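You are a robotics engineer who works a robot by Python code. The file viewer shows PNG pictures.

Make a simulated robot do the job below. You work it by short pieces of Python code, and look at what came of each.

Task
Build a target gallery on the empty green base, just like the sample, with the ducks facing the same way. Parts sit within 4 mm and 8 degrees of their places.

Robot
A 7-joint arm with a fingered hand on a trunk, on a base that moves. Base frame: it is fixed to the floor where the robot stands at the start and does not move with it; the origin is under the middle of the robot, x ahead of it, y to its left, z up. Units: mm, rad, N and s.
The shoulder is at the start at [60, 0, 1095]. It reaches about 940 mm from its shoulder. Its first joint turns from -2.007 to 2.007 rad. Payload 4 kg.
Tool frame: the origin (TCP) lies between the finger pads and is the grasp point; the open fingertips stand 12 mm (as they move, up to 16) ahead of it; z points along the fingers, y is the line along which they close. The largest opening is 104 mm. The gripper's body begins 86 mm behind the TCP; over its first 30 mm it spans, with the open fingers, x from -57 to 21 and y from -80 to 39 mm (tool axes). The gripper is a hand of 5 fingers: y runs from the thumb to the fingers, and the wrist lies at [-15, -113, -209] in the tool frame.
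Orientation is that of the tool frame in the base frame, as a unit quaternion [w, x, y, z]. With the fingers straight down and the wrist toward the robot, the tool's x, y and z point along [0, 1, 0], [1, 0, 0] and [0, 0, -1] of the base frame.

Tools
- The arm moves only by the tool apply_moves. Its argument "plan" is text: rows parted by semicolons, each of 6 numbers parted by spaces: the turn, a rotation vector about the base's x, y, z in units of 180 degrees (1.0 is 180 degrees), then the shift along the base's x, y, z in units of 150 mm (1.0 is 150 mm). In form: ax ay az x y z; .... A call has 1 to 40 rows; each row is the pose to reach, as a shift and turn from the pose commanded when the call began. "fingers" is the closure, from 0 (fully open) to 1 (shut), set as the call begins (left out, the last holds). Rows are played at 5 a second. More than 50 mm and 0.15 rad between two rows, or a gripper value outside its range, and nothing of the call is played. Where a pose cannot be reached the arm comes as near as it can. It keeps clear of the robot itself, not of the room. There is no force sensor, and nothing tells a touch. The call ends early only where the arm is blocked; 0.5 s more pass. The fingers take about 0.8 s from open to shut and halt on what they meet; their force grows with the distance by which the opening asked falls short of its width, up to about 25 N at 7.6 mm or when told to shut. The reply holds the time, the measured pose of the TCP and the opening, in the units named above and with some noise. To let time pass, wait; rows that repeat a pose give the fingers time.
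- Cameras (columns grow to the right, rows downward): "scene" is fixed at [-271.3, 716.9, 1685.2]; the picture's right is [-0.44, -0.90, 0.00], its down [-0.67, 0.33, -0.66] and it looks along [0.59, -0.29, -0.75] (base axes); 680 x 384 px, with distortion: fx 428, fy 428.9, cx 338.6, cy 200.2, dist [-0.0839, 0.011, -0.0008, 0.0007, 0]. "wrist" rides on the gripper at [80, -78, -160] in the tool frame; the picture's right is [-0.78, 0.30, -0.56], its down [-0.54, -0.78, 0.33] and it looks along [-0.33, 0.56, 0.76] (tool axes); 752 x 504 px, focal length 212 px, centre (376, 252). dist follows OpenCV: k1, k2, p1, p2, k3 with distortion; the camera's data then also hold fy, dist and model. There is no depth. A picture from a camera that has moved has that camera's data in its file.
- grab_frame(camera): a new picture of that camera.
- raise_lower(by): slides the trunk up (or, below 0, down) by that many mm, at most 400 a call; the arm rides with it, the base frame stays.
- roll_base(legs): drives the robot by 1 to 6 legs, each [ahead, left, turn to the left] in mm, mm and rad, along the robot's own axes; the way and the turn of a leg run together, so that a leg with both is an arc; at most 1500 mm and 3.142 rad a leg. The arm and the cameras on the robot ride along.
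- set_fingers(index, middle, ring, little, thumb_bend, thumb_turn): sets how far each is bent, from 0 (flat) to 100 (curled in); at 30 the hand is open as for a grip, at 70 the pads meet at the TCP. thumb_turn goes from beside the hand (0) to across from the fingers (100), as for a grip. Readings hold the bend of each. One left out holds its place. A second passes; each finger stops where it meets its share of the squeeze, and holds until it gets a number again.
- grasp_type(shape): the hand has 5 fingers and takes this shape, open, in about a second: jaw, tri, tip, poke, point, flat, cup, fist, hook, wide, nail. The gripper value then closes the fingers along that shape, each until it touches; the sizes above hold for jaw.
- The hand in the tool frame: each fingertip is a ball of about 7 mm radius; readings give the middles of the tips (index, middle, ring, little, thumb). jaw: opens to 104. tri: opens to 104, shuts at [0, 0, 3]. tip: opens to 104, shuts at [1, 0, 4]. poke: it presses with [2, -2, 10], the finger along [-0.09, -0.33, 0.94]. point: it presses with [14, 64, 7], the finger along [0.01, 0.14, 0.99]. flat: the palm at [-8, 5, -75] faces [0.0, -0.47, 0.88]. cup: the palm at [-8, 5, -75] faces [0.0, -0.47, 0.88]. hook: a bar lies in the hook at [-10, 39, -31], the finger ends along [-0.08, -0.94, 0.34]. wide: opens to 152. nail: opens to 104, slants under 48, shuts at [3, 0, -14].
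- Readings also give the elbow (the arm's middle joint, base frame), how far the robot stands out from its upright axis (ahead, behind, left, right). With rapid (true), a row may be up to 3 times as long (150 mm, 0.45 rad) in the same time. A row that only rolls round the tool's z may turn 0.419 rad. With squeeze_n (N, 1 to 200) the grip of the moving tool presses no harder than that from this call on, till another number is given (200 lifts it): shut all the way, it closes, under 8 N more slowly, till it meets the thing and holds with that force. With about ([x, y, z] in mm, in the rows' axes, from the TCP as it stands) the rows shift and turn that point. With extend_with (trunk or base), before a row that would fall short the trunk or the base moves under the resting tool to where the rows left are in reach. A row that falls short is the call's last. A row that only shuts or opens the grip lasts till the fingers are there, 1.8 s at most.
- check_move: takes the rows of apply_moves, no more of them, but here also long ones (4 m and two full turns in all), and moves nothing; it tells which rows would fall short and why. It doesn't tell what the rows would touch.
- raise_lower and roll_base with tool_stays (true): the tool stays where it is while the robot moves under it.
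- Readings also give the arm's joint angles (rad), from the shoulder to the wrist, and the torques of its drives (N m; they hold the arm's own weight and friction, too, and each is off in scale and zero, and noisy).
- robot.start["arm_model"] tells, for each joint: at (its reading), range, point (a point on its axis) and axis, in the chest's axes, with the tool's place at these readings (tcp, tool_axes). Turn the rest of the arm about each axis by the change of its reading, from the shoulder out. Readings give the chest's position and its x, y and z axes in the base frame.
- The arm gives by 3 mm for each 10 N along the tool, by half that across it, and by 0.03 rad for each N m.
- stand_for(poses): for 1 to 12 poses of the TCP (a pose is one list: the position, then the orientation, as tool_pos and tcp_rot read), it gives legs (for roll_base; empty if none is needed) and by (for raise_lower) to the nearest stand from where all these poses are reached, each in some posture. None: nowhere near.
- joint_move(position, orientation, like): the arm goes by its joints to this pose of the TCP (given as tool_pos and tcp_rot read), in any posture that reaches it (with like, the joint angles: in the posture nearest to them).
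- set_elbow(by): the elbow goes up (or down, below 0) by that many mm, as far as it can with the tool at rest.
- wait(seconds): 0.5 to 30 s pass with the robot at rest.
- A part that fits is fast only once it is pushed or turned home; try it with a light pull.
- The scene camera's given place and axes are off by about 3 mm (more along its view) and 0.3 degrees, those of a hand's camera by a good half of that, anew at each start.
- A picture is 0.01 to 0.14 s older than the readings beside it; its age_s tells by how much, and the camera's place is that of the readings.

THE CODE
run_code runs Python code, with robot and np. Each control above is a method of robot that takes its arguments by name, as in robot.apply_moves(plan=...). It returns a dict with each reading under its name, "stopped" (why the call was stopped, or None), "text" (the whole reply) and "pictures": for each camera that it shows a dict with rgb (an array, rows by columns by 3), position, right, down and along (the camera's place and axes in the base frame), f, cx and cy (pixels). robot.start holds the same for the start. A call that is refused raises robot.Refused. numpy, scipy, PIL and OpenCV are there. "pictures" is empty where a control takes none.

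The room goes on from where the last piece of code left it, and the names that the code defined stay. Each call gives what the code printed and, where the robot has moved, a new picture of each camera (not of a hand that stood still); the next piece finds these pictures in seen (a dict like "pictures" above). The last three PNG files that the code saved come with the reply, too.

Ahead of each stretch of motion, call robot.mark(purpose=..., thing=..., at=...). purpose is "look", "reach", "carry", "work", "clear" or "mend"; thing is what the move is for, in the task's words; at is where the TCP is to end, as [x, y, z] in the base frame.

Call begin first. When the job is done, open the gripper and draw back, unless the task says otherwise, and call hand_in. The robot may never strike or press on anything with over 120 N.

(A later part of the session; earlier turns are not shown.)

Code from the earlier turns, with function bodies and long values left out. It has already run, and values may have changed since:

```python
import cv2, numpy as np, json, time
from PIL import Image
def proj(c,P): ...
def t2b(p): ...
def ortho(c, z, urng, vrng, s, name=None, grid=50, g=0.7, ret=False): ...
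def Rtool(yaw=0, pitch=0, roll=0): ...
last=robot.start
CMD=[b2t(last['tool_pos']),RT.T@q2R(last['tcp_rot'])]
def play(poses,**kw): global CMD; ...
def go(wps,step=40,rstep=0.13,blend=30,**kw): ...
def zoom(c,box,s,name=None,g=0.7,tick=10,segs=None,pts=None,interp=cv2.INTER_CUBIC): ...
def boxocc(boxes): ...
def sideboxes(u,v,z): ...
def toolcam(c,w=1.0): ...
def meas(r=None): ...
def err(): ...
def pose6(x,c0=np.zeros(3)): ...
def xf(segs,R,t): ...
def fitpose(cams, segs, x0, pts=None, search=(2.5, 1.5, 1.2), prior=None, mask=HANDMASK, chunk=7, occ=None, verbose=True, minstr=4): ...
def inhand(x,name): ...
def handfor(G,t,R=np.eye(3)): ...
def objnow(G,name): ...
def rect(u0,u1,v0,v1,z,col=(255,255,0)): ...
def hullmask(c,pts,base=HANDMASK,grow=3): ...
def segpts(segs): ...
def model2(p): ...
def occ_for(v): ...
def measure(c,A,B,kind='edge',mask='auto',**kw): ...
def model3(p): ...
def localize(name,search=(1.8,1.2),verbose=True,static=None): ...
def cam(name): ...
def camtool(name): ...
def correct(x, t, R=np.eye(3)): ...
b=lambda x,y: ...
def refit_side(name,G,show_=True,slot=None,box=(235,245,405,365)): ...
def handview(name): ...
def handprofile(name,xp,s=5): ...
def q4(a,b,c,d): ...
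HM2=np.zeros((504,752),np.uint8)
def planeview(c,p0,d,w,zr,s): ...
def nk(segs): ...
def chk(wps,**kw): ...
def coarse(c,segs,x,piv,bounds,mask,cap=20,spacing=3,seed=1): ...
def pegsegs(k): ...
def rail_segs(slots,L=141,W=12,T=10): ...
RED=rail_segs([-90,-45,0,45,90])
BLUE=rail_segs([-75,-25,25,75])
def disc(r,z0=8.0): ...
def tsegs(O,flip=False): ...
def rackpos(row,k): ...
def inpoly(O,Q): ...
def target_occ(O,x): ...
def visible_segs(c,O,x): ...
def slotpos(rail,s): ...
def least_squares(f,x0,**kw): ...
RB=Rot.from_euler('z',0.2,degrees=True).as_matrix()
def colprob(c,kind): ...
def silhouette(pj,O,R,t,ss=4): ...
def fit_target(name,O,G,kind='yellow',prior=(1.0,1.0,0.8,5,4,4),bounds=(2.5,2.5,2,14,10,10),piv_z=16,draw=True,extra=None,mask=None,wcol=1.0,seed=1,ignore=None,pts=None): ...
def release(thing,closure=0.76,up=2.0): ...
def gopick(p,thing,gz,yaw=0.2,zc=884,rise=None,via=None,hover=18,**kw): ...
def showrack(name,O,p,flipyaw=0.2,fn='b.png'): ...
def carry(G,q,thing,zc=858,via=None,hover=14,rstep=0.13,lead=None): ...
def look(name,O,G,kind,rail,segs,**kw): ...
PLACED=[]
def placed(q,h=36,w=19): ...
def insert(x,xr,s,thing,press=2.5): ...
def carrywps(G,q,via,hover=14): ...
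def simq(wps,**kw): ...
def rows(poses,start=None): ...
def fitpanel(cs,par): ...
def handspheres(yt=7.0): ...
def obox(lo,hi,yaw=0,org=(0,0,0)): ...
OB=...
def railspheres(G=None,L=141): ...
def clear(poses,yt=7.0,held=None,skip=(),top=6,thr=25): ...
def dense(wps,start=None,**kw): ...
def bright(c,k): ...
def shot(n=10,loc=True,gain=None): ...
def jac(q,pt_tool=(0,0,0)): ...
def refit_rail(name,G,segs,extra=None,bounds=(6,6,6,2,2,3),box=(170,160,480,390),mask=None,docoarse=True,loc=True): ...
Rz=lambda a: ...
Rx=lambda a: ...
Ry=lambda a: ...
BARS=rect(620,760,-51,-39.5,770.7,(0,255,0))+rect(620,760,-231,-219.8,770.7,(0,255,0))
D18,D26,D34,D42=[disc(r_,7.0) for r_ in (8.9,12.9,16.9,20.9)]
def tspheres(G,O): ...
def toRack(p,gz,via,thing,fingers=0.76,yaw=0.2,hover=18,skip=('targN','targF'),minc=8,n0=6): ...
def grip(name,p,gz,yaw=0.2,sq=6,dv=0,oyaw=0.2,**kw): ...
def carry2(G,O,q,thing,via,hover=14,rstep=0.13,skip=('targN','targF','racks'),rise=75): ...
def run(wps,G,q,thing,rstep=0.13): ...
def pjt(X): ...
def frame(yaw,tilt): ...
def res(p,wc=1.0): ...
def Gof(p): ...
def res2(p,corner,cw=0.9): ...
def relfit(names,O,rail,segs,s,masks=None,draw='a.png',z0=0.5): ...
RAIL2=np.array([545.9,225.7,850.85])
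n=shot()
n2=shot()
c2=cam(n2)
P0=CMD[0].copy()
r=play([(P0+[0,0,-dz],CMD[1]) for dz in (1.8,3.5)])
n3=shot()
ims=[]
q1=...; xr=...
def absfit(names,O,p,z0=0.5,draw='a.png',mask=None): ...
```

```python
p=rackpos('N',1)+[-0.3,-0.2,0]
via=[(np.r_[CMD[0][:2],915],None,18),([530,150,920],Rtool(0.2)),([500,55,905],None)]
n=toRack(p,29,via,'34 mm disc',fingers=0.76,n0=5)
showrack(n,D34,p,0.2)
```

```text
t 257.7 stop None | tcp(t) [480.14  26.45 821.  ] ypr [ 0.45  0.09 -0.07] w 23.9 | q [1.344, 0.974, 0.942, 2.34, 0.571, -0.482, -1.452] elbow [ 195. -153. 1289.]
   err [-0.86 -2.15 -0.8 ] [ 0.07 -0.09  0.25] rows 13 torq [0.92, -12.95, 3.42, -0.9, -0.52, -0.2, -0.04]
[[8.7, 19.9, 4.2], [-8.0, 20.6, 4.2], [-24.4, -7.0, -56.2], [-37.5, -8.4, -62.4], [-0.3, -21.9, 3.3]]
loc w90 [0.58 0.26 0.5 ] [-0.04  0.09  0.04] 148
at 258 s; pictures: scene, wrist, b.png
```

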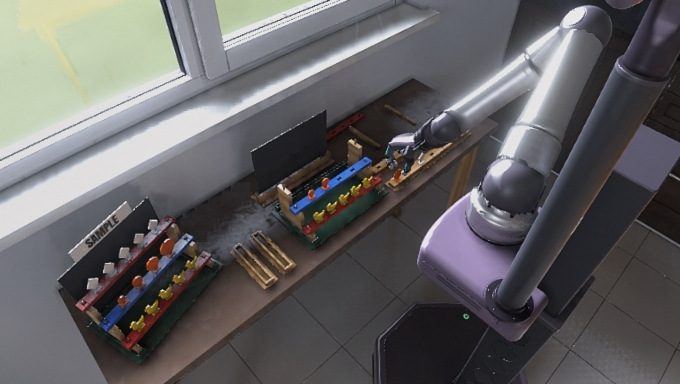

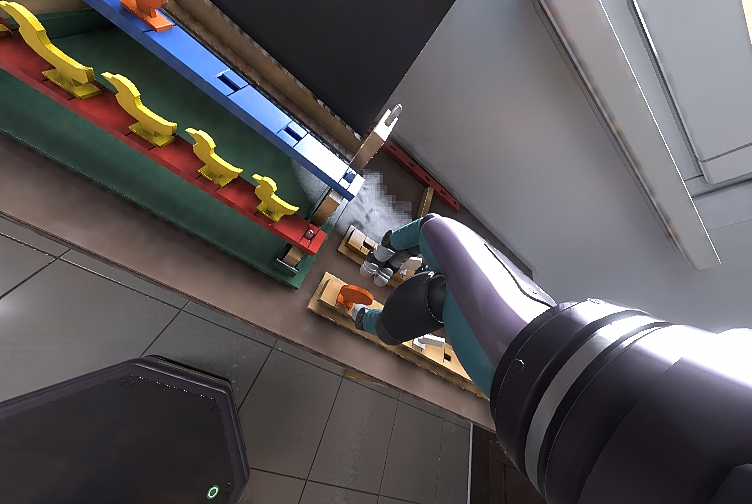

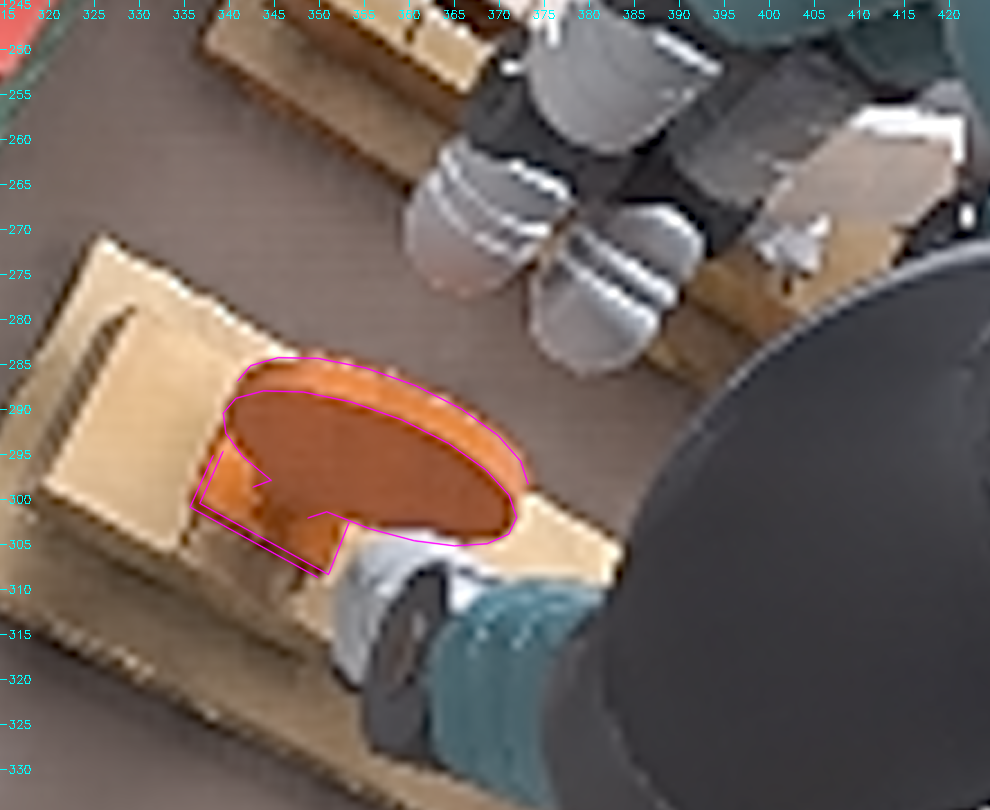

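```python
G,n=grip(n,p,28.0,dv=0)
q=slotpos(RAIL2,-25)
wps=carry2(G,D34,q,'',[handfor(G,[520,105,892],RB)],rise=80)
n=run(wps,G,q,'34 mm disc to the blue rail')
x,G,xr=look(n,D34,G,'orange',RAIL2,BLUE); print(x,xr,G[1])
```

```text
shift [ -0.45   1.87 -19.16]
t 259.5 stop None | tcp(t) [479.59  31.22 803.7 ] ypr [ 0.45  0.09 -0.07] w 23.9 | q [1.328, 1.054, 0.915, 2.334, 0.508, -0.541, -1.44] elbow [ 204. -167. 1266.]
   err [-0.95  0.74  1.06] [ 0.07 -0.09  0.25] rows 4 torq [0.07, -13.29, 3.95, 0.22, -0.54, -0.2, 0.05]
t 261.0 stop None | tcp(t) [479.55  31.44 803.6 ] ypr [ 0.45  0.09 -0.07] w 0.3 | q [1.326, 1.056, 0.915, 2.334, 0.508, -0.541, -1.44] elbow [ 204. -167. 1266.]
   err [-0.99  0.96  0.96] [ 0.07 -0.09  0.25] rows 1 torq [0.65, -13.57, 3.88, -0.08, -0.49, -0.09, -0.01]
[[9.6, 6.8, 3.6], [-9.1, 6.4, 4.1], [-25.1, -6.8, -57.9], [-35.9, -8.1, -64.8], [-0.5, -8.0, 3.4]] [70.0, 70.0, 97.0, 98.0, 70.0, 100.0]
loc w91 [-0.31 -0.09 -0.07] [-0.04  0.1  -0.01] 146
in hand [-2.49 -0.05 28.56]
    rail2 (3.9, 'held', [548, 203, 893])
t 265.1 stop None | tcp(t) [546.59 205.38 894.3 ] ypr [ 0.45  0.09 -0.07] w 0.3 | q [0.637, 0.66, 0.949, 2.225, 1.154, -0.578, -1.274] elbow [ 304.    3. 1373.]
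   err [-1.24  2.22  0.89] [ 0.03 -0.11  0.  ] rows 14 torq [0.73, -13.09, 2.54, -3.98, -0.42, -0.18, -0.04]
[[9.6, 6.8, 3.6], [-9.1, 6.4, 4.1], [-25.1, -5.4, -64.7], [-36.9, -5.8, -70.1], [-0.5, -8.0, 3.4]] [70.0, 70.0, 100.0, 100.0, 70.0, 100.0]
loc w92 [ 0.15 -0.16  0.09] [-0.08  0.03  0.04] 104
fit [545.84 226.92 851.09   0.    -0.15   0.16] sd [0.08 0.13 0.13 0.09 0.25 0.05] n [83] rms 0.51
target [545.   202.99 865.56   1.96   2.79  -1.72] change [-1.1   0.04 -0.45  2.01  2.85 -1.95] score [-76.6  14.5   0.6] tab tip [544.56 203.31 856.58]
[545.   202.99 865.56   1.96   2.79  -1.72] [545.84 226.92 851.09   0.    -0.15   0.16] [-1.85 -1.93 28.98]
at 265 s; pictures: scene, wrist, a.png
```

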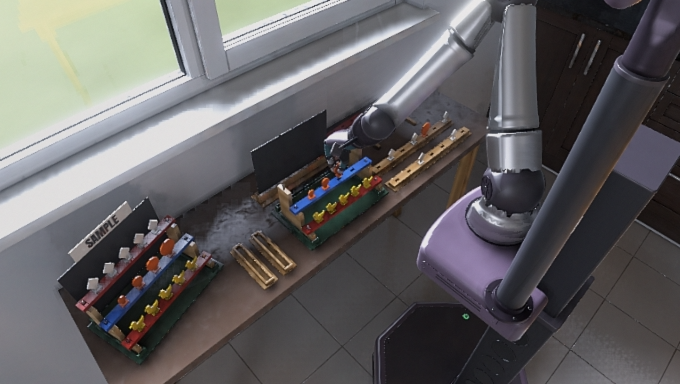

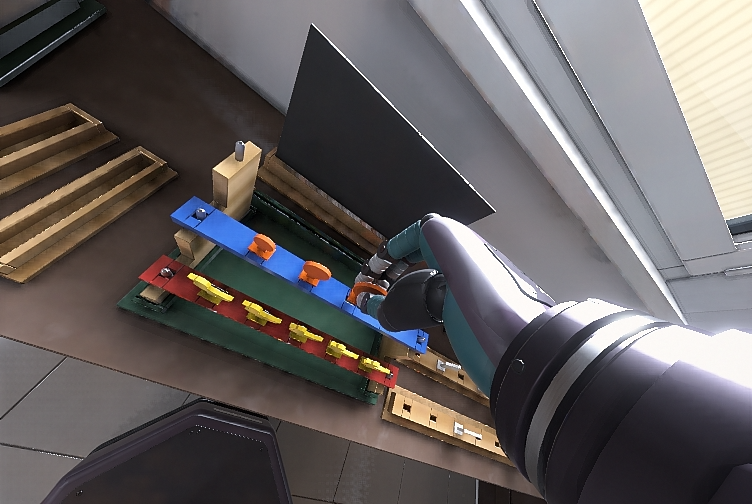

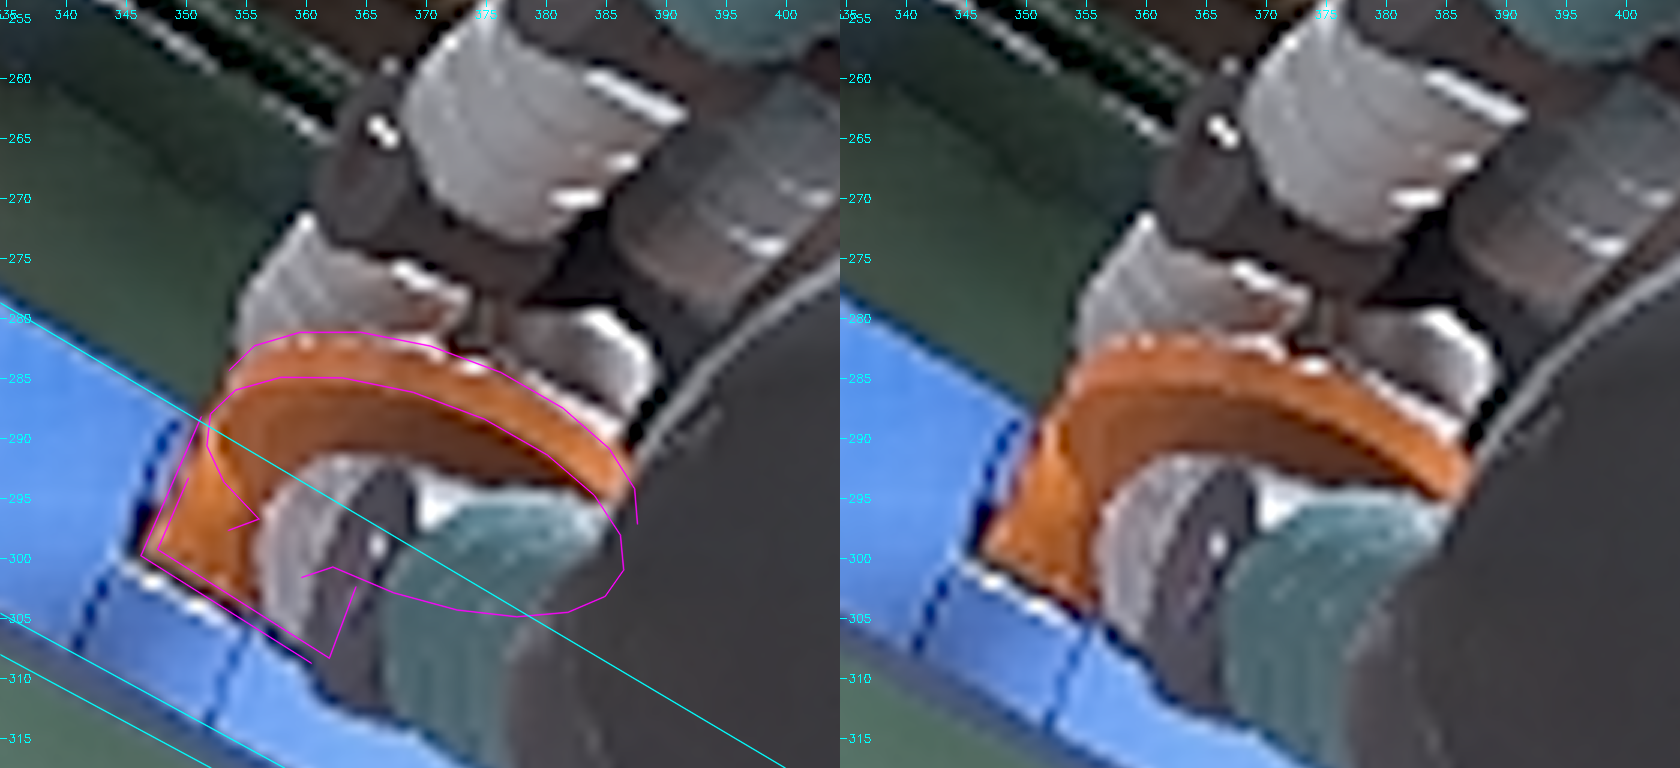

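```python
x[3]-=0.7; G=inhand(x,n); n=insert(x,xr,-25,'34 mm disc into its slot')
x,G,xr=look(n,D34,G,'orange',RAIL2,BLUE); print(x,xr,G[1])
```

```text
slot [545.91 201.92 851.09] tab off [-1.35  1.27  5.49]
t 266.9 stop None | tcp(t) [546.45 202.5  878.8 ] ypr [2.61 2.58 1.26] w 0.3 | q [0.637, 0.735, 0.939, 2.255, 0.949, -0.651, -1.164] elbow [ 318.  -10. 1355.]
   err [-0.91 -0.28  3.07] [0.02 0.16 0.21] rows 7 torq [0.42, -11.09, 1.3, -1.94, -0.14, -0.29, -0.12]
[[9.6, 6.8, 3.6], [-9.1, 6.4, 4.1], [-25.1, -5.4, -64.7], [-36.9, -5.8, -70.1], [-0.5, -8.0, 3.4]] [70.0, 70.0, 100.0, 100.0, 70.0, 100.0]
loc w93 [ 0.3  -0.06 -0.2 ] [ 0.04 -0.03 -0.12] 104
fit [546.46 225.68 851.01  -0.01  -0.17  -0.  ] sd [0.07 0.13 0.11 0.08 0.23 0.05] n [94] rms 0.41
target [546.98 199.1  849.31   1.41   1.53  -1.57] change [ 0.98 -1.41 -0.26  1.28  1.35 -1.84] score [-73.4  49.7   0.9] tab tip [546.74 199.33 840.32]
[546.98 199.1  849.31   1.41   1.53  -1.57] [546.46 225.68 851.01  -0.01  -0.17  -0.  ] [-2.92 -1.38 29.28]
at 267 s; pictures: scene, wrist, a.png
```

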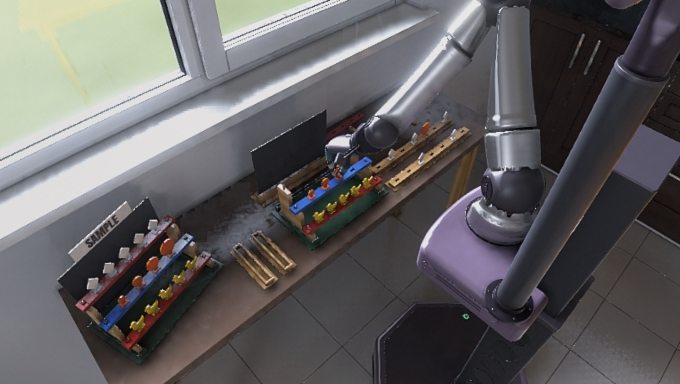

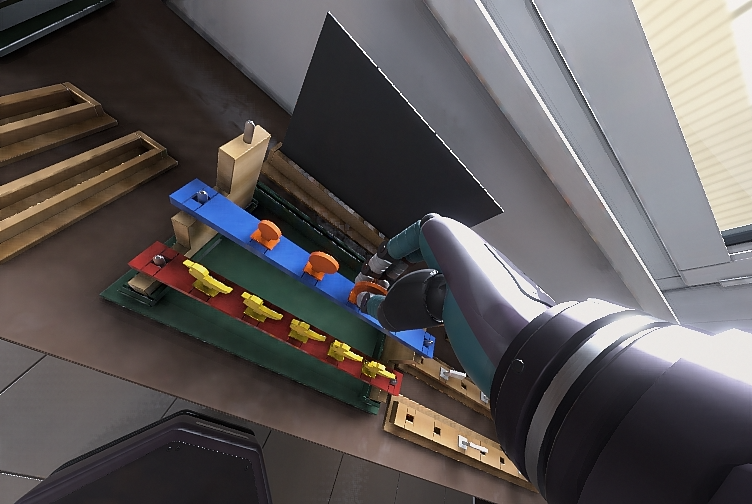

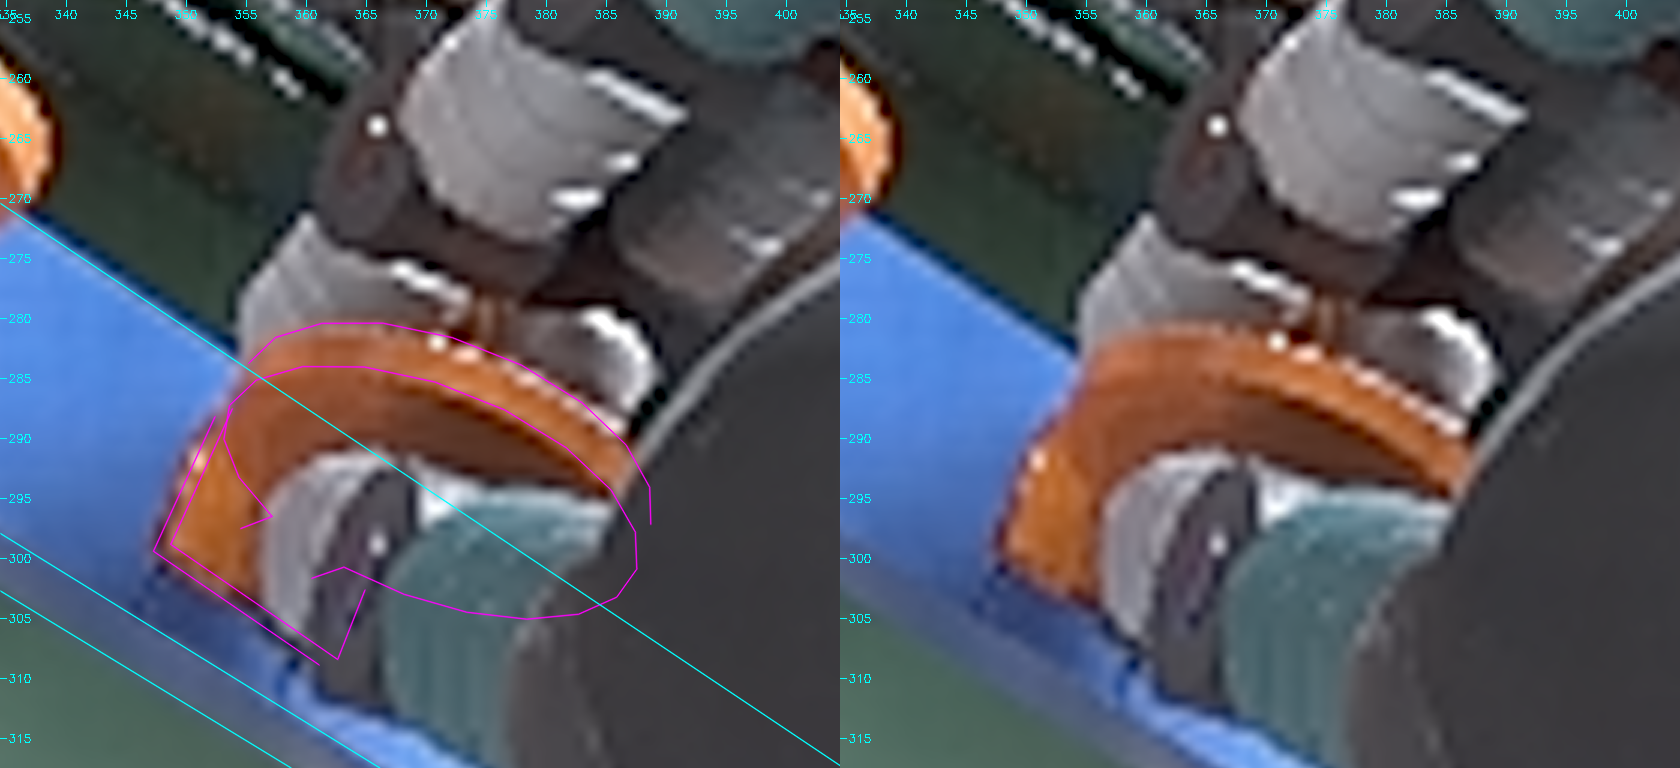

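```python
RAIL2=np.array([546.3,225.7,850.9])
q=slotpos(RAIL2,-25); placed(q,h=42,w=18); OB['d3']=obox(q+[-3,-17,0],q+[3,17,42])
release('34 mm disc')
p=rackpos('F',5)+[0,0.5,0]
via=[(np.r_[CMD[0][:2],915],None,22),([530,70,925],Rtool(0.2))]
n=toRack(p,31,via,'42 mm disc',fingers=0.76,n0=6)
showrack(n,D42,p,0.2)
```

```text
t 267.9 stop None | tcp(t) [546.29 202.65 879.  ] ypr [2.54 2.58 1.26] w 22.5 | q [0.635, 0.731, 0.937, 2.255, 0.956, -0.648, -1.168] elbow [ 319.   -7. 1357.]
   err [-1.07 -0.13  0.27] [0.02 0.16 0.15] rows 2 torq [0.53, -13.41, 2.96, -2.96, -0.5, -0.4, -0.02]
t 272.1 stop None | tcp(t) [ 555.31 -193.04  826.8 ] ypr [ 0.19  0.09 -0.07] w 25.0 | q [1.101, 0.888, 0.356, 1.693, 0.916, 0.29, -1.77] elbow [ 251. -110. 1318.]
   err [-1.65 -2.34  3.  ] [ 0.07 -0.09 -0.01] rows 15 torq [0.89, -19.79, 2.25, -4.14, 0.29, 0.09, -0.05]
[[7.9, 19.9, 3.7], [-9.7, 19.4, 4.0], [-25.4, -7.0, -54.5], [-35.5, -8.4, -61.9], [-0.2, -21.0, 3.1]]
loc w94 [ 0.18 -0.39 -0.11] [ 0.02  0.03 -0.  ] 140
at 272 s; pictures: scene, wrist, b.png
```

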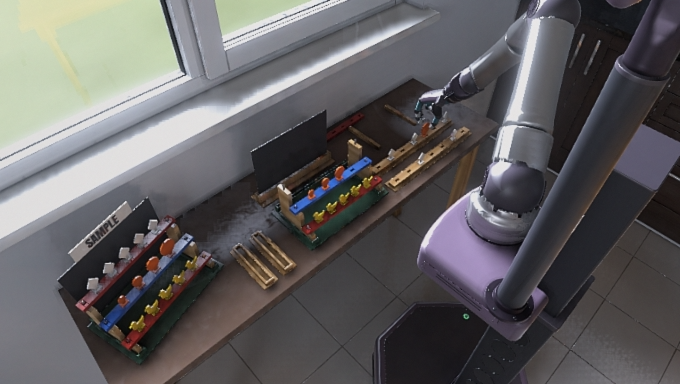

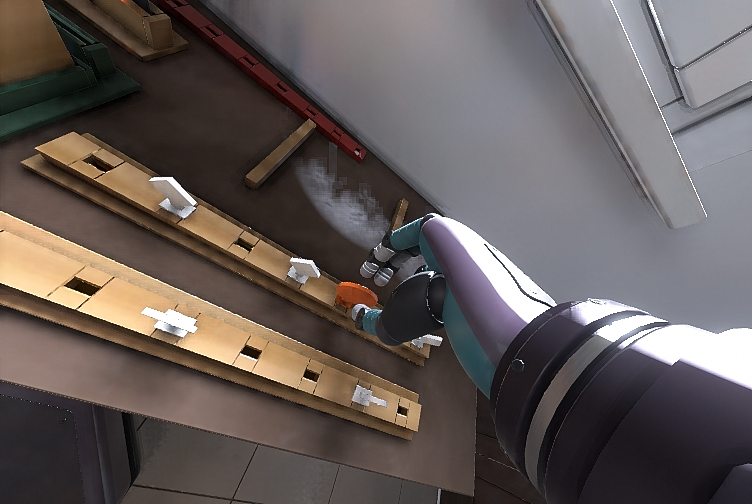

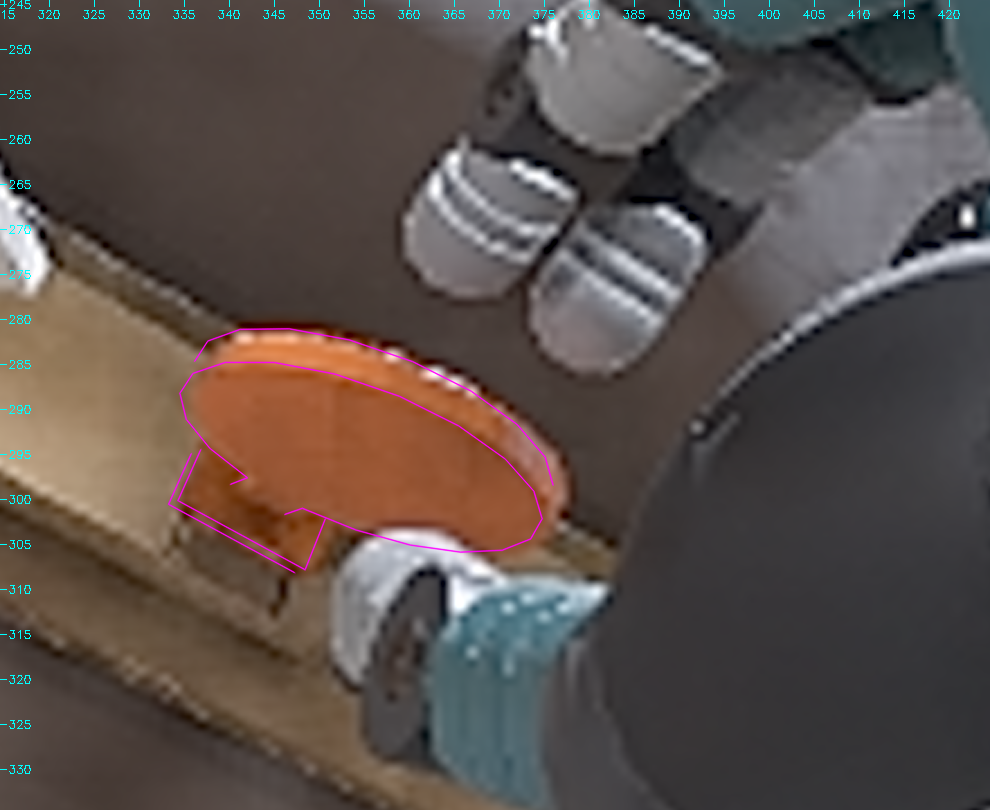

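```python
p=p+[0,-1.2,0]
G,n=grip(n,p,32.0,dv=-1.0)
q=slotpos(RAIL2,-75)
wps=carry2(G,D42,q,'',[handfor(G,[535,60,893],RB)],rise=75)
n=run(wps,G,q,'42 mm disc to the blue rail')
x,G,xr=look(n,D42,G,'orange',RAIL2,BLUE); print(x,xr,G[1])
```

```text
shift [  0.53   0.58 -20.45]
t 273.3 stop None | tcp(t) [ 556.41 -190.76  804.5 ] ypr [ 0.19  0.09 -0.07] w 25.0 | q [1.133, 0.953, 0.405, 1.686, 0.925, 0.236, -1.822] elbow [ 248. -128. 1297.]
   err [-1.07 -0.64  1.15] [ 0.07 -0.09 -0.01] rows 4 torq [0.75, -19.11, 2.41, -4.2, 0.06, 0.25, -0.04]
t 275.1 stop None | tcp(t) [ 556.32 -190.73  804.2 ] ypr [ 0.19  0.09 -0.07] w 0.0 | q [1.133, 0.953, 0.405, 1.686, 0.923, 0.236, -1.822] elbow [ 248. -128. 1297.]
   err [-1.17 -0.61  0.85] [ 0.07 -0.09 -0.01] rows 1 torq [0.41, -20.28, 2.37, -4.09, 0.17, 0.27, 0.03]
[[8.1, 8.2, 3.6], [-9.1, 6.0, 3.7], [-24.8, -6.9, -61.1], [-35.7, -7.9, -66.5], [-0.2, -8.2, 3.7]] [69.0, 70.0, 99.0, 100.0, 70.0, 100.0]
loc w95 [-0.21 -0.28  0.31] [0.03 0.03 0.  ] 140
in hand [-1.11 -1.35 29.43]
    rail2 (3.9, 'held', [550, 152, 894])
    d3 (9.7, 'held', [550, 152, 894])
t 280.0 stop None | tcp(t) [547.03 152.19 895.9 ] ypr [ 0.19  0.09 -0.07] w 0.0 | q [0.752, 0.604, 0.876, 2.239, 1.066, -0.429, -1.286] elbow [ 273.   -6. 1382.]
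   err [-2.64  0.43  1.57] [-0.05 -0.02 -0.  ] rows 17 torq [0.03, -12.81, 2.2, -4.1, -0.35, -0.17, -0.03]
[[8.1, 8.2, 3.6], [-9.1, 6.0, 3.7], [-25.7, -5.1, -65.1], [-36.9, -5.0, -71.1], [-0.2, -8.2, 3.7]] [69.0, 70.0, 100.0, 100.0, 70.0, 100.0]
loc w96 [ 0.57  0.01 -0.24] [-0.01 -0.06  0.01] 104
fit [545.72 226.63 851.04   0.08  -0.26   0.16] sd [0.06 0.17 0.14 0.09 0.23 0.04] n [107] rms 0.46
target [547.59 150.3  865.96  -2.57   3.12  -3.63] change [ 1.46 -0.16 -0.31 -2.53  3.21 -3.84] score [-89.   37.7   1. ] tab tip [547.09 149.91 856.99]
[547.59 150.3  865.96  -2.57   3.12  -3.63] [545.72 226.63 851.04   0.08  -0.26   0.16] [-1.94 -0.82 29.7 ]
at 280 s; pictures: scene, wrist, a.png
```

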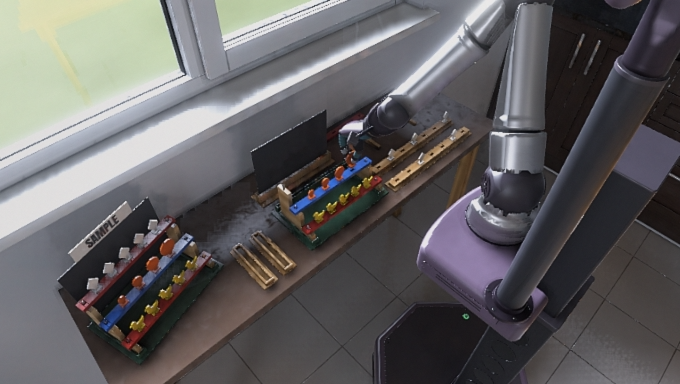

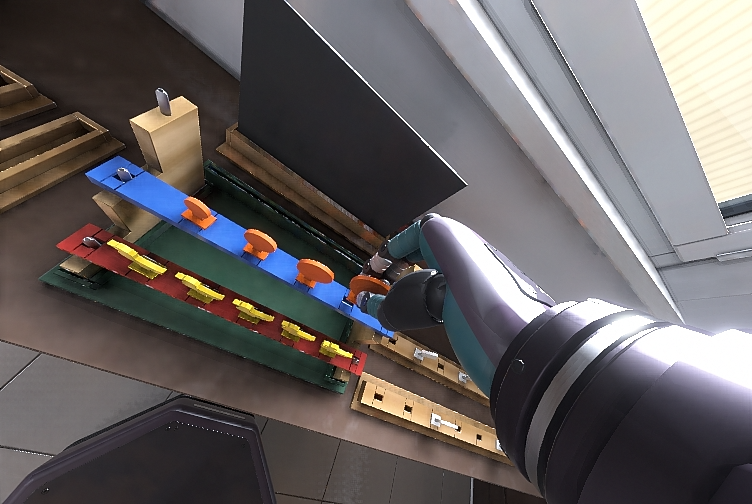

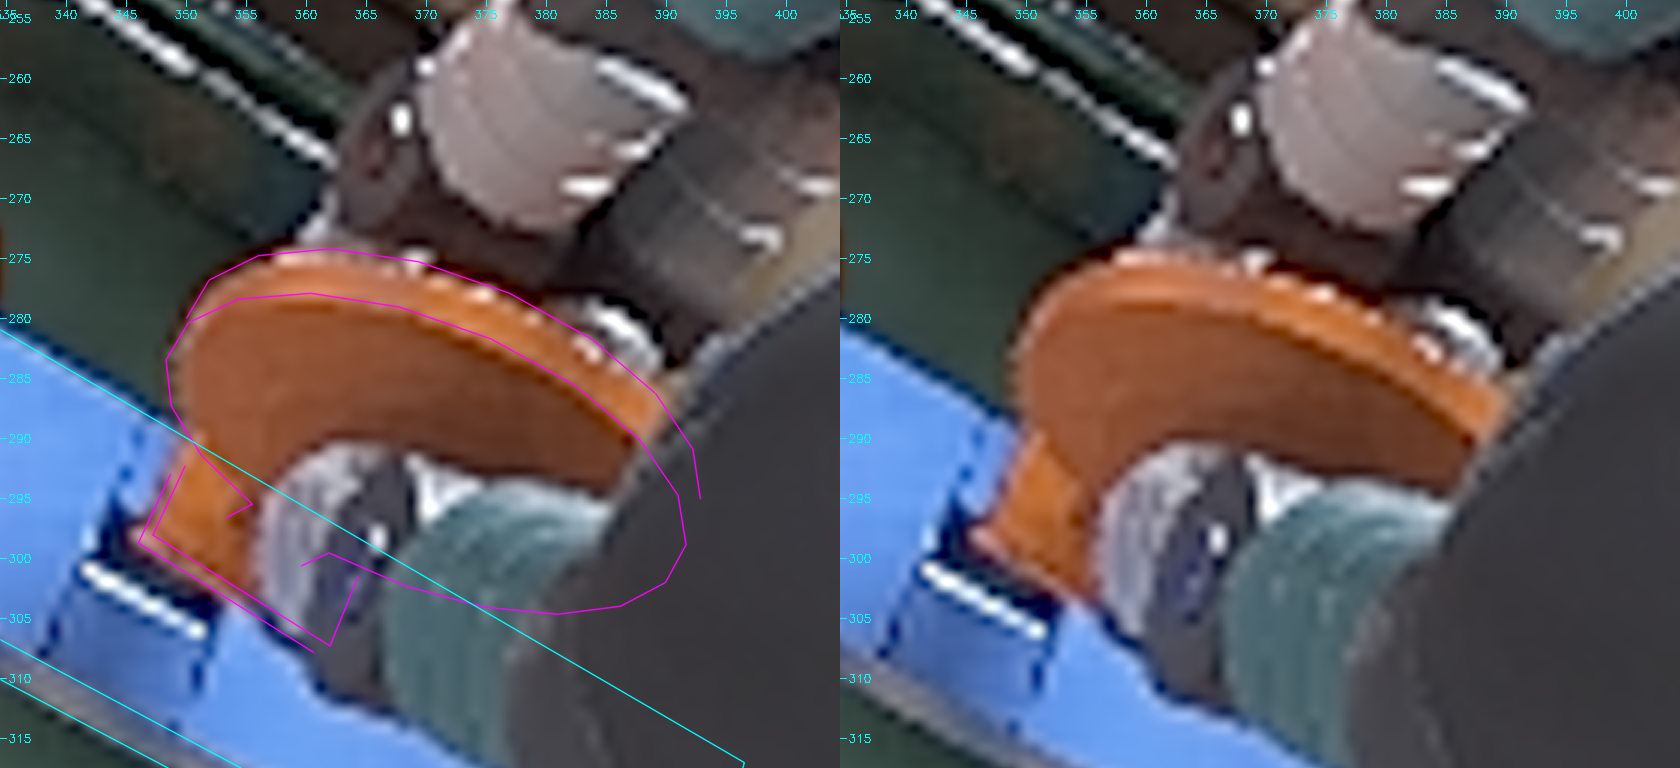

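```python
x[3]+=1.0; x[4]-=1.0; G=inhand(x,n); n=insert(x,xr,-75,'42 mm disc into its slot')
x,G,xr=look(n,D42,G,'orange',RAIL2,BLUE); print(x,xr,G[1])
```

```text
slot [545.93 151.63 850.93] tab off [ 1.32 -1.57  6.04]
t 281.9 stop None | tcp(t) [545.57 152.52 878.9 ] ypr [ 4.04  2.23 -1.82] w 0.5 | q [0.848, 0.723, 0.93, 2.265, 0.813, -0.463, -1.194] elbow [ 285.  -43. 1361.]
   err [-1.31  0.12  2.82] [0.2  0.03 0.04] rows 8 torq [0.7, -11.11, 2.43, -1.76, -0.33, -0.17, 0.02]
[[8.1, 8.2, 3.6], [-8.2, 6.7, 3.9], [-25.1, -3.7, -66.6], [-36.9, -5.0, -71.1], [-0.2, -8.2, 3.7]] [69.0, 70.0, 100.0, 100.0, 71.0, 100.0]
loc w97 [ 0.5   0.13 -0.12] [-0.05 -0.05 -0.1 ] 113
fit [546.44 226.01 850.99   0.07  -0.18   0.01] sd [0.07 0.19 0.14 0.09 0.22 0.05] n [107] rms 0.38
target [547.5  150.33 849.14  -0.73   1.04  -1.19] change [ 1.15 -0.76  0.05 -0.92  0.94 -1.34] score [-81.4 172.8   0.5] tab tip [547.33 150.22 840.14]
[547.5  150.33 849.14  -0.73   1.04  -1.19] [546.44 226.01 850.99   0.07  -0.18   0.01] [-3.01  0.   29.65]
at 282 s; pictures: scene, wrist, a.png
```

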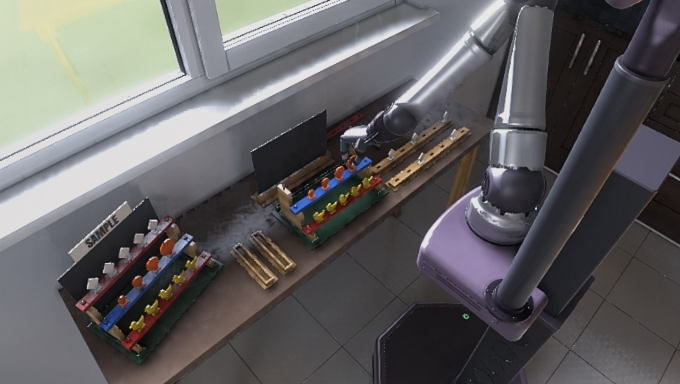

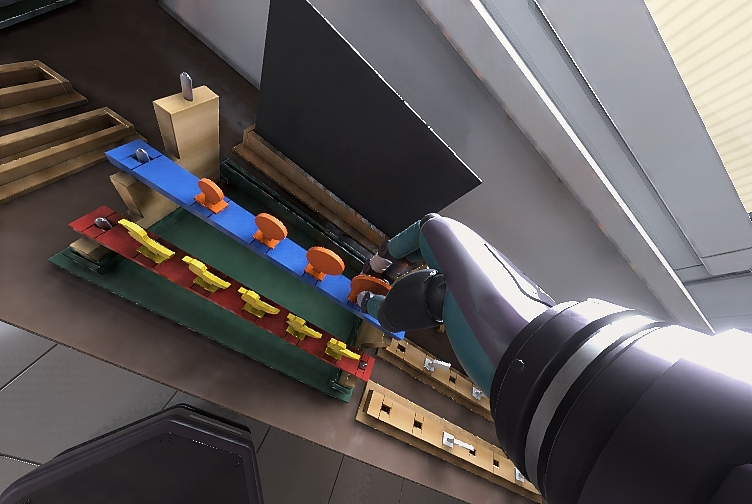

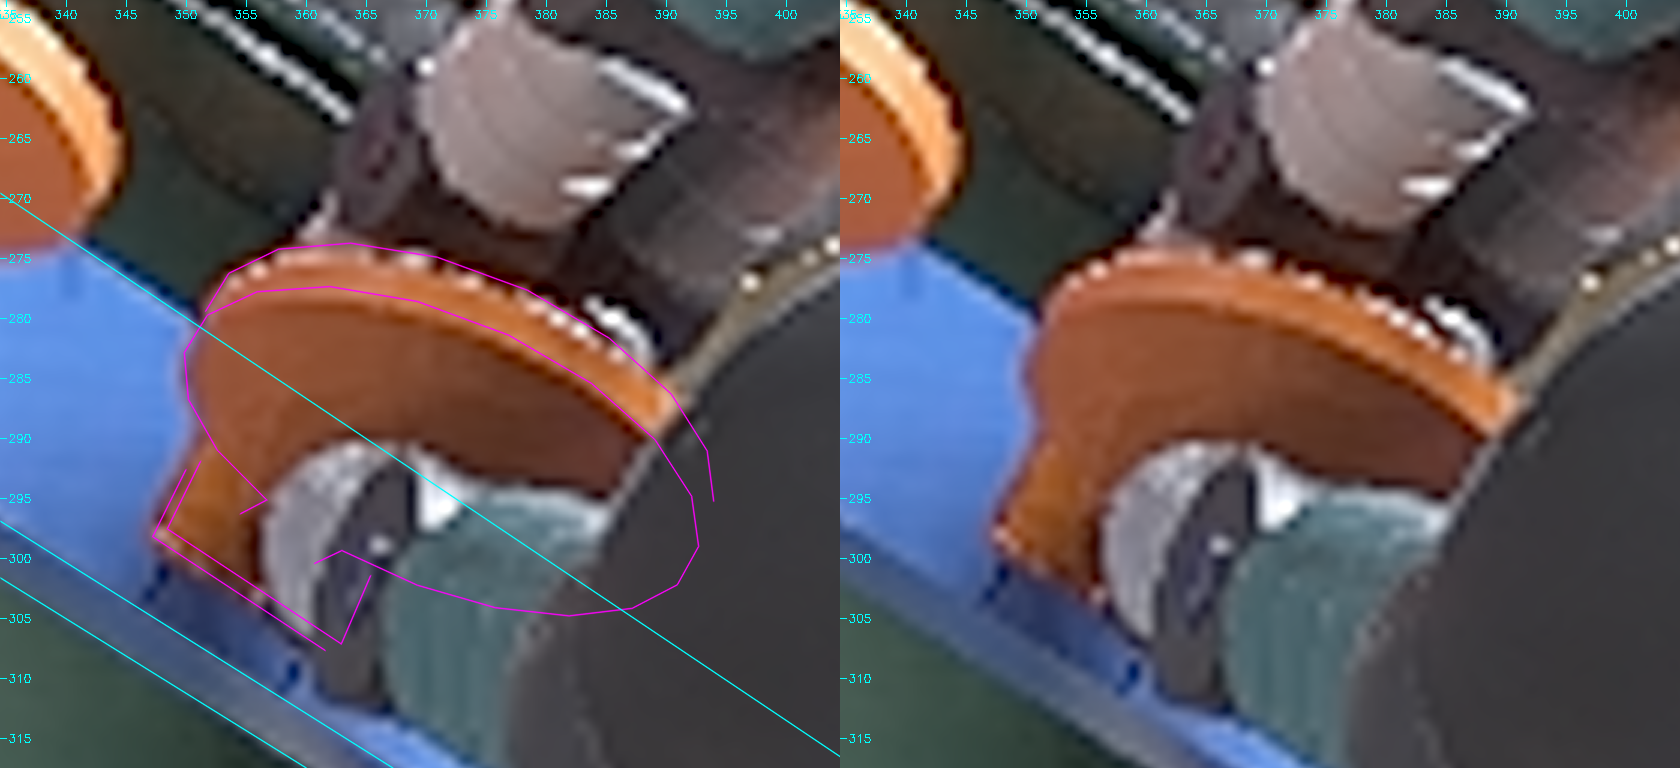

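```python
q=slotpos(RAIL2,-75); placed(q,h=50,w=22); OB['d4']=obox(q+[-3,-21,0],q+[3,21,50])
relfit(['w97','w93','w87','w85'],D18,RAIL2,BLUE,75,draw='a.png'); relfit(['w97','w96','w93','w92'],D26,RAIL2,BLUE,25,draw='b.png')
OB['panel']=obox([695,109,760],[706,369,954]); OB['targF']=obox([550,-320,758],[559,0,815]); OB['targN']=obox([475,-270,758],[484,-60,815])
wps=[(np.r_[CMD[0][:2],925],None,22),([560,60,938],Rtool(3)),([660,8,890],None),([730,9,825],None,30),([742,9,790],None,16)]
clear(dense(wps,blend=30)[8:],55,skip=('red2',),top=8); print(chk(wps,blend=30))
print('rake'); clear([(np.array([u_,9,775.5]),Rtool(3)) for u_ in (743,729)],55,skip=('red2',))
for ps in (3,7): print('regrip',ps); clear([(np.array([761,10,772.]),Rtool(ps))],27,skip=('red2',))
```

```text
rel [ 0.31 -0.48  1.14 -0.15  0.57 -3.4 ] sd [0.11 0.11 0.18 0.48 0.3  0.43] 144
rel [ 0.72  0.09  1.01 -0.22  0.25  0.85] sd [0.13 0.13 0.29 0.43 0.23 0.33] 146
    wall (6.9, 'finger', [742, 9, 790])
    panel (16.6, 'camera', [742, 9, 790])
    pegR (20.8, 'finger', [552, 114, 930])
True
rake
    wall (5.9, 'finger', [743, 9, 776])
    panel (15.8, 'camera', [743, 9, 776])
regrip 3
    panel (2.2, 'camera', [761, 10, 772])
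    wall (6.9, 'finger', [761, 10, 772])
regrip 7
    wall (6.5, 'finger', [761, 10, 772])
    panel (10.0, 'camera', [761, 10, 772])
at 282 s; pictures: scene, wrist, a.png, b.png
```

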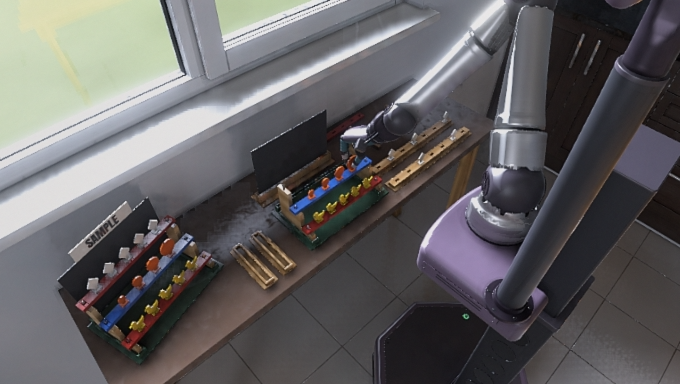

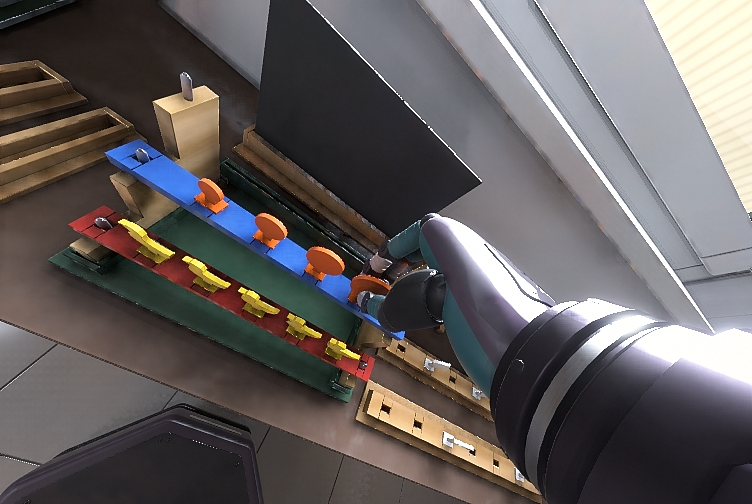

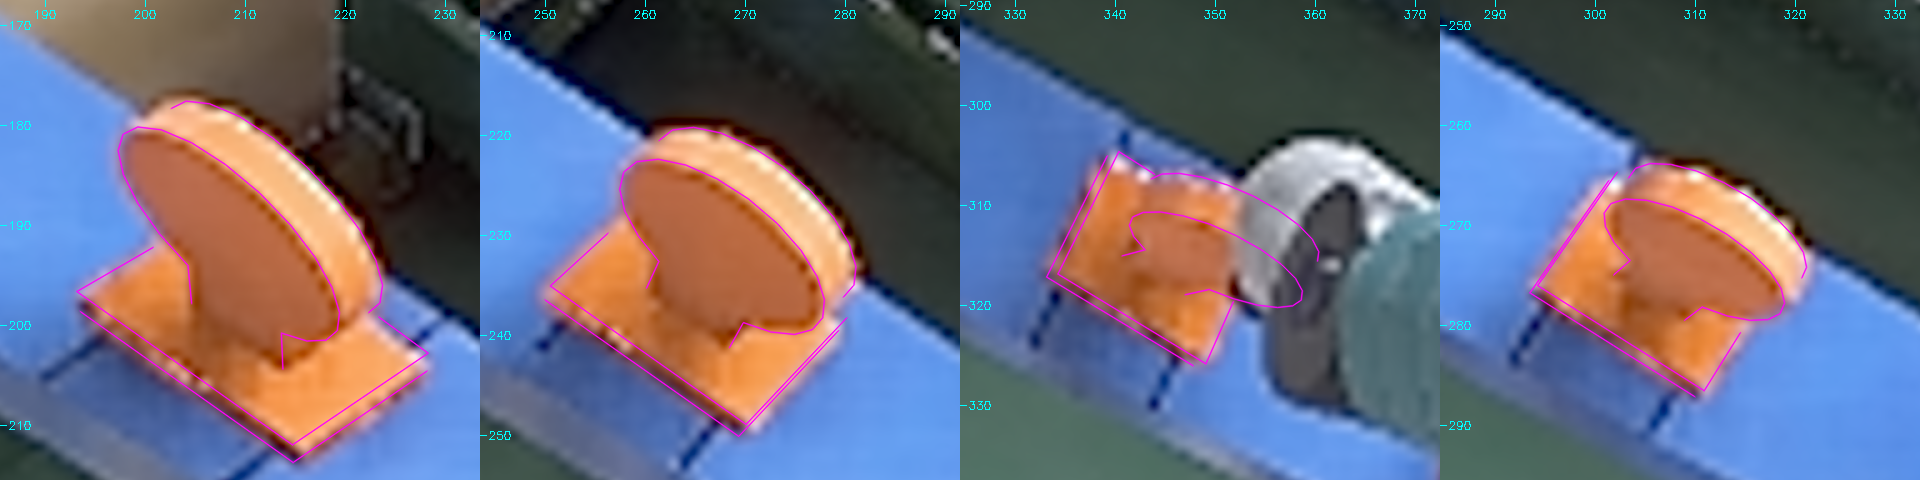

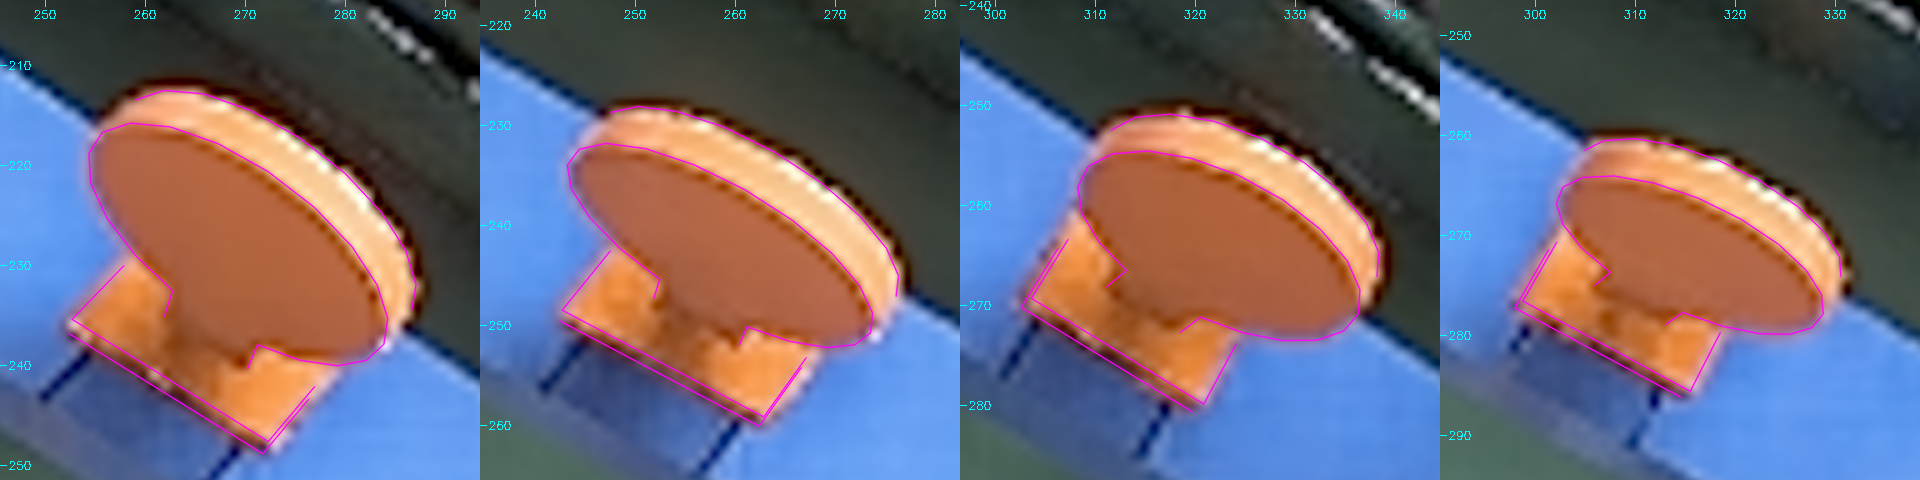

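```python
release('42 mm disc')
wps=[(np.r_[CMD[0][:2],928],None,22),([558,60,940],Rtool(4)),([660,5,890],Rtool(5)),([727,6,825],None,30),([739.5,6,789],None,16)]
clear(dense(wps,blend=30)[0:],59,skip=('red2','d4','rail2'),top=8)
if chk(wps,blend=30):
    robot.mark(purpose='reach',thing='second red rail',at=t2b(np.array([740,6,772.])).tolist())
    r=go(wps,blend=30,fingers=0.0); print(r['fingertips'])
    n=shot(gain=2.0); c=cam(n); P,Rh=camtool(n); tips=[P+Rh@np.array(t) for t in last['fingertips']]; print(np.round(tips,1))
    xr2=fitpose([c],RED,[776.4,11.2,768.2,0,0,3.03],search=(2.5,1.2,1),prior=[3,3,0.4,0.1,0.3,1],mask=cv2.dilate(HM2.astype(np.uint8),np.ones((25,25))).astype(bool),minstr=2.5)
    zoom(c,(180,90,500,420),3.6,'a.png',segs=nk(xf(RED,*pose6(xr2)))+BARS,g=0.7,pts=tips)
```

```text
t 282.9 stop None | tcp(t) [545.32 151.35 880.  ] ypr [ 4.2   2.01 -1.94] w 23.0 | q [0.862, 0.724, 0.942, 2.267, 0.826, -0.463, -1.213] elbow [ 281.  -44. 1357.]
   err [-1.57 -1.06  0.92] [0.3  0.26 0.21] rows 2 torq [0.69, -12.59, 3.02, -3.12, -0.42, -0.27, -0.02]
    wall (6.5, 'finger', [740, 6, 789])
    panel (24.2, 'camera', [740, 6, 789])
    pegR (24.7, 'finger', [552, 109, 934])
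t 287.1 stop None | tcp(t) [738.26   6.39 788.7 ] ypr [ 4.96  0.03 -0.16] w 96.6 | q [0.417, 1.04, 0.175, 1.44, 0.977, 0.141, -1.388] elbow [ 406.   11. 1272.]
   err [-1.24  0.39 -0.3 ] [ 0.16 -0.02 -0.04] rows 14 torq [0.12, -22.78, 0.6, -5.16, 0.1, -0.18, 0.04]
[[9.2, 58.2, 3.1], [-7.7, 59.4, 4.3], [-24.6, -6.9, -55.2], [-36.2, -7.6, -62.1], [0.5, -60.0, 1.1]]
loc w98 [-0.    0.52 -0.01] [ 0.03  0.   -0.01] 14
[[795.4  21.  785.8]
 [798.    4.3 784.6]
 [733.4 -18.4 844. ]
 [733.7 -30.1 850.9]
 [678.4   2.2 787.8]]
fit [776.75  12.28 767.7   -0.05  -0.23   3.01] sd [0.28 0.11 0.31 0.09 0.26 0.13] n [65] rms 0.8
at 288 s; pictures: scene, wrist, a.png
```

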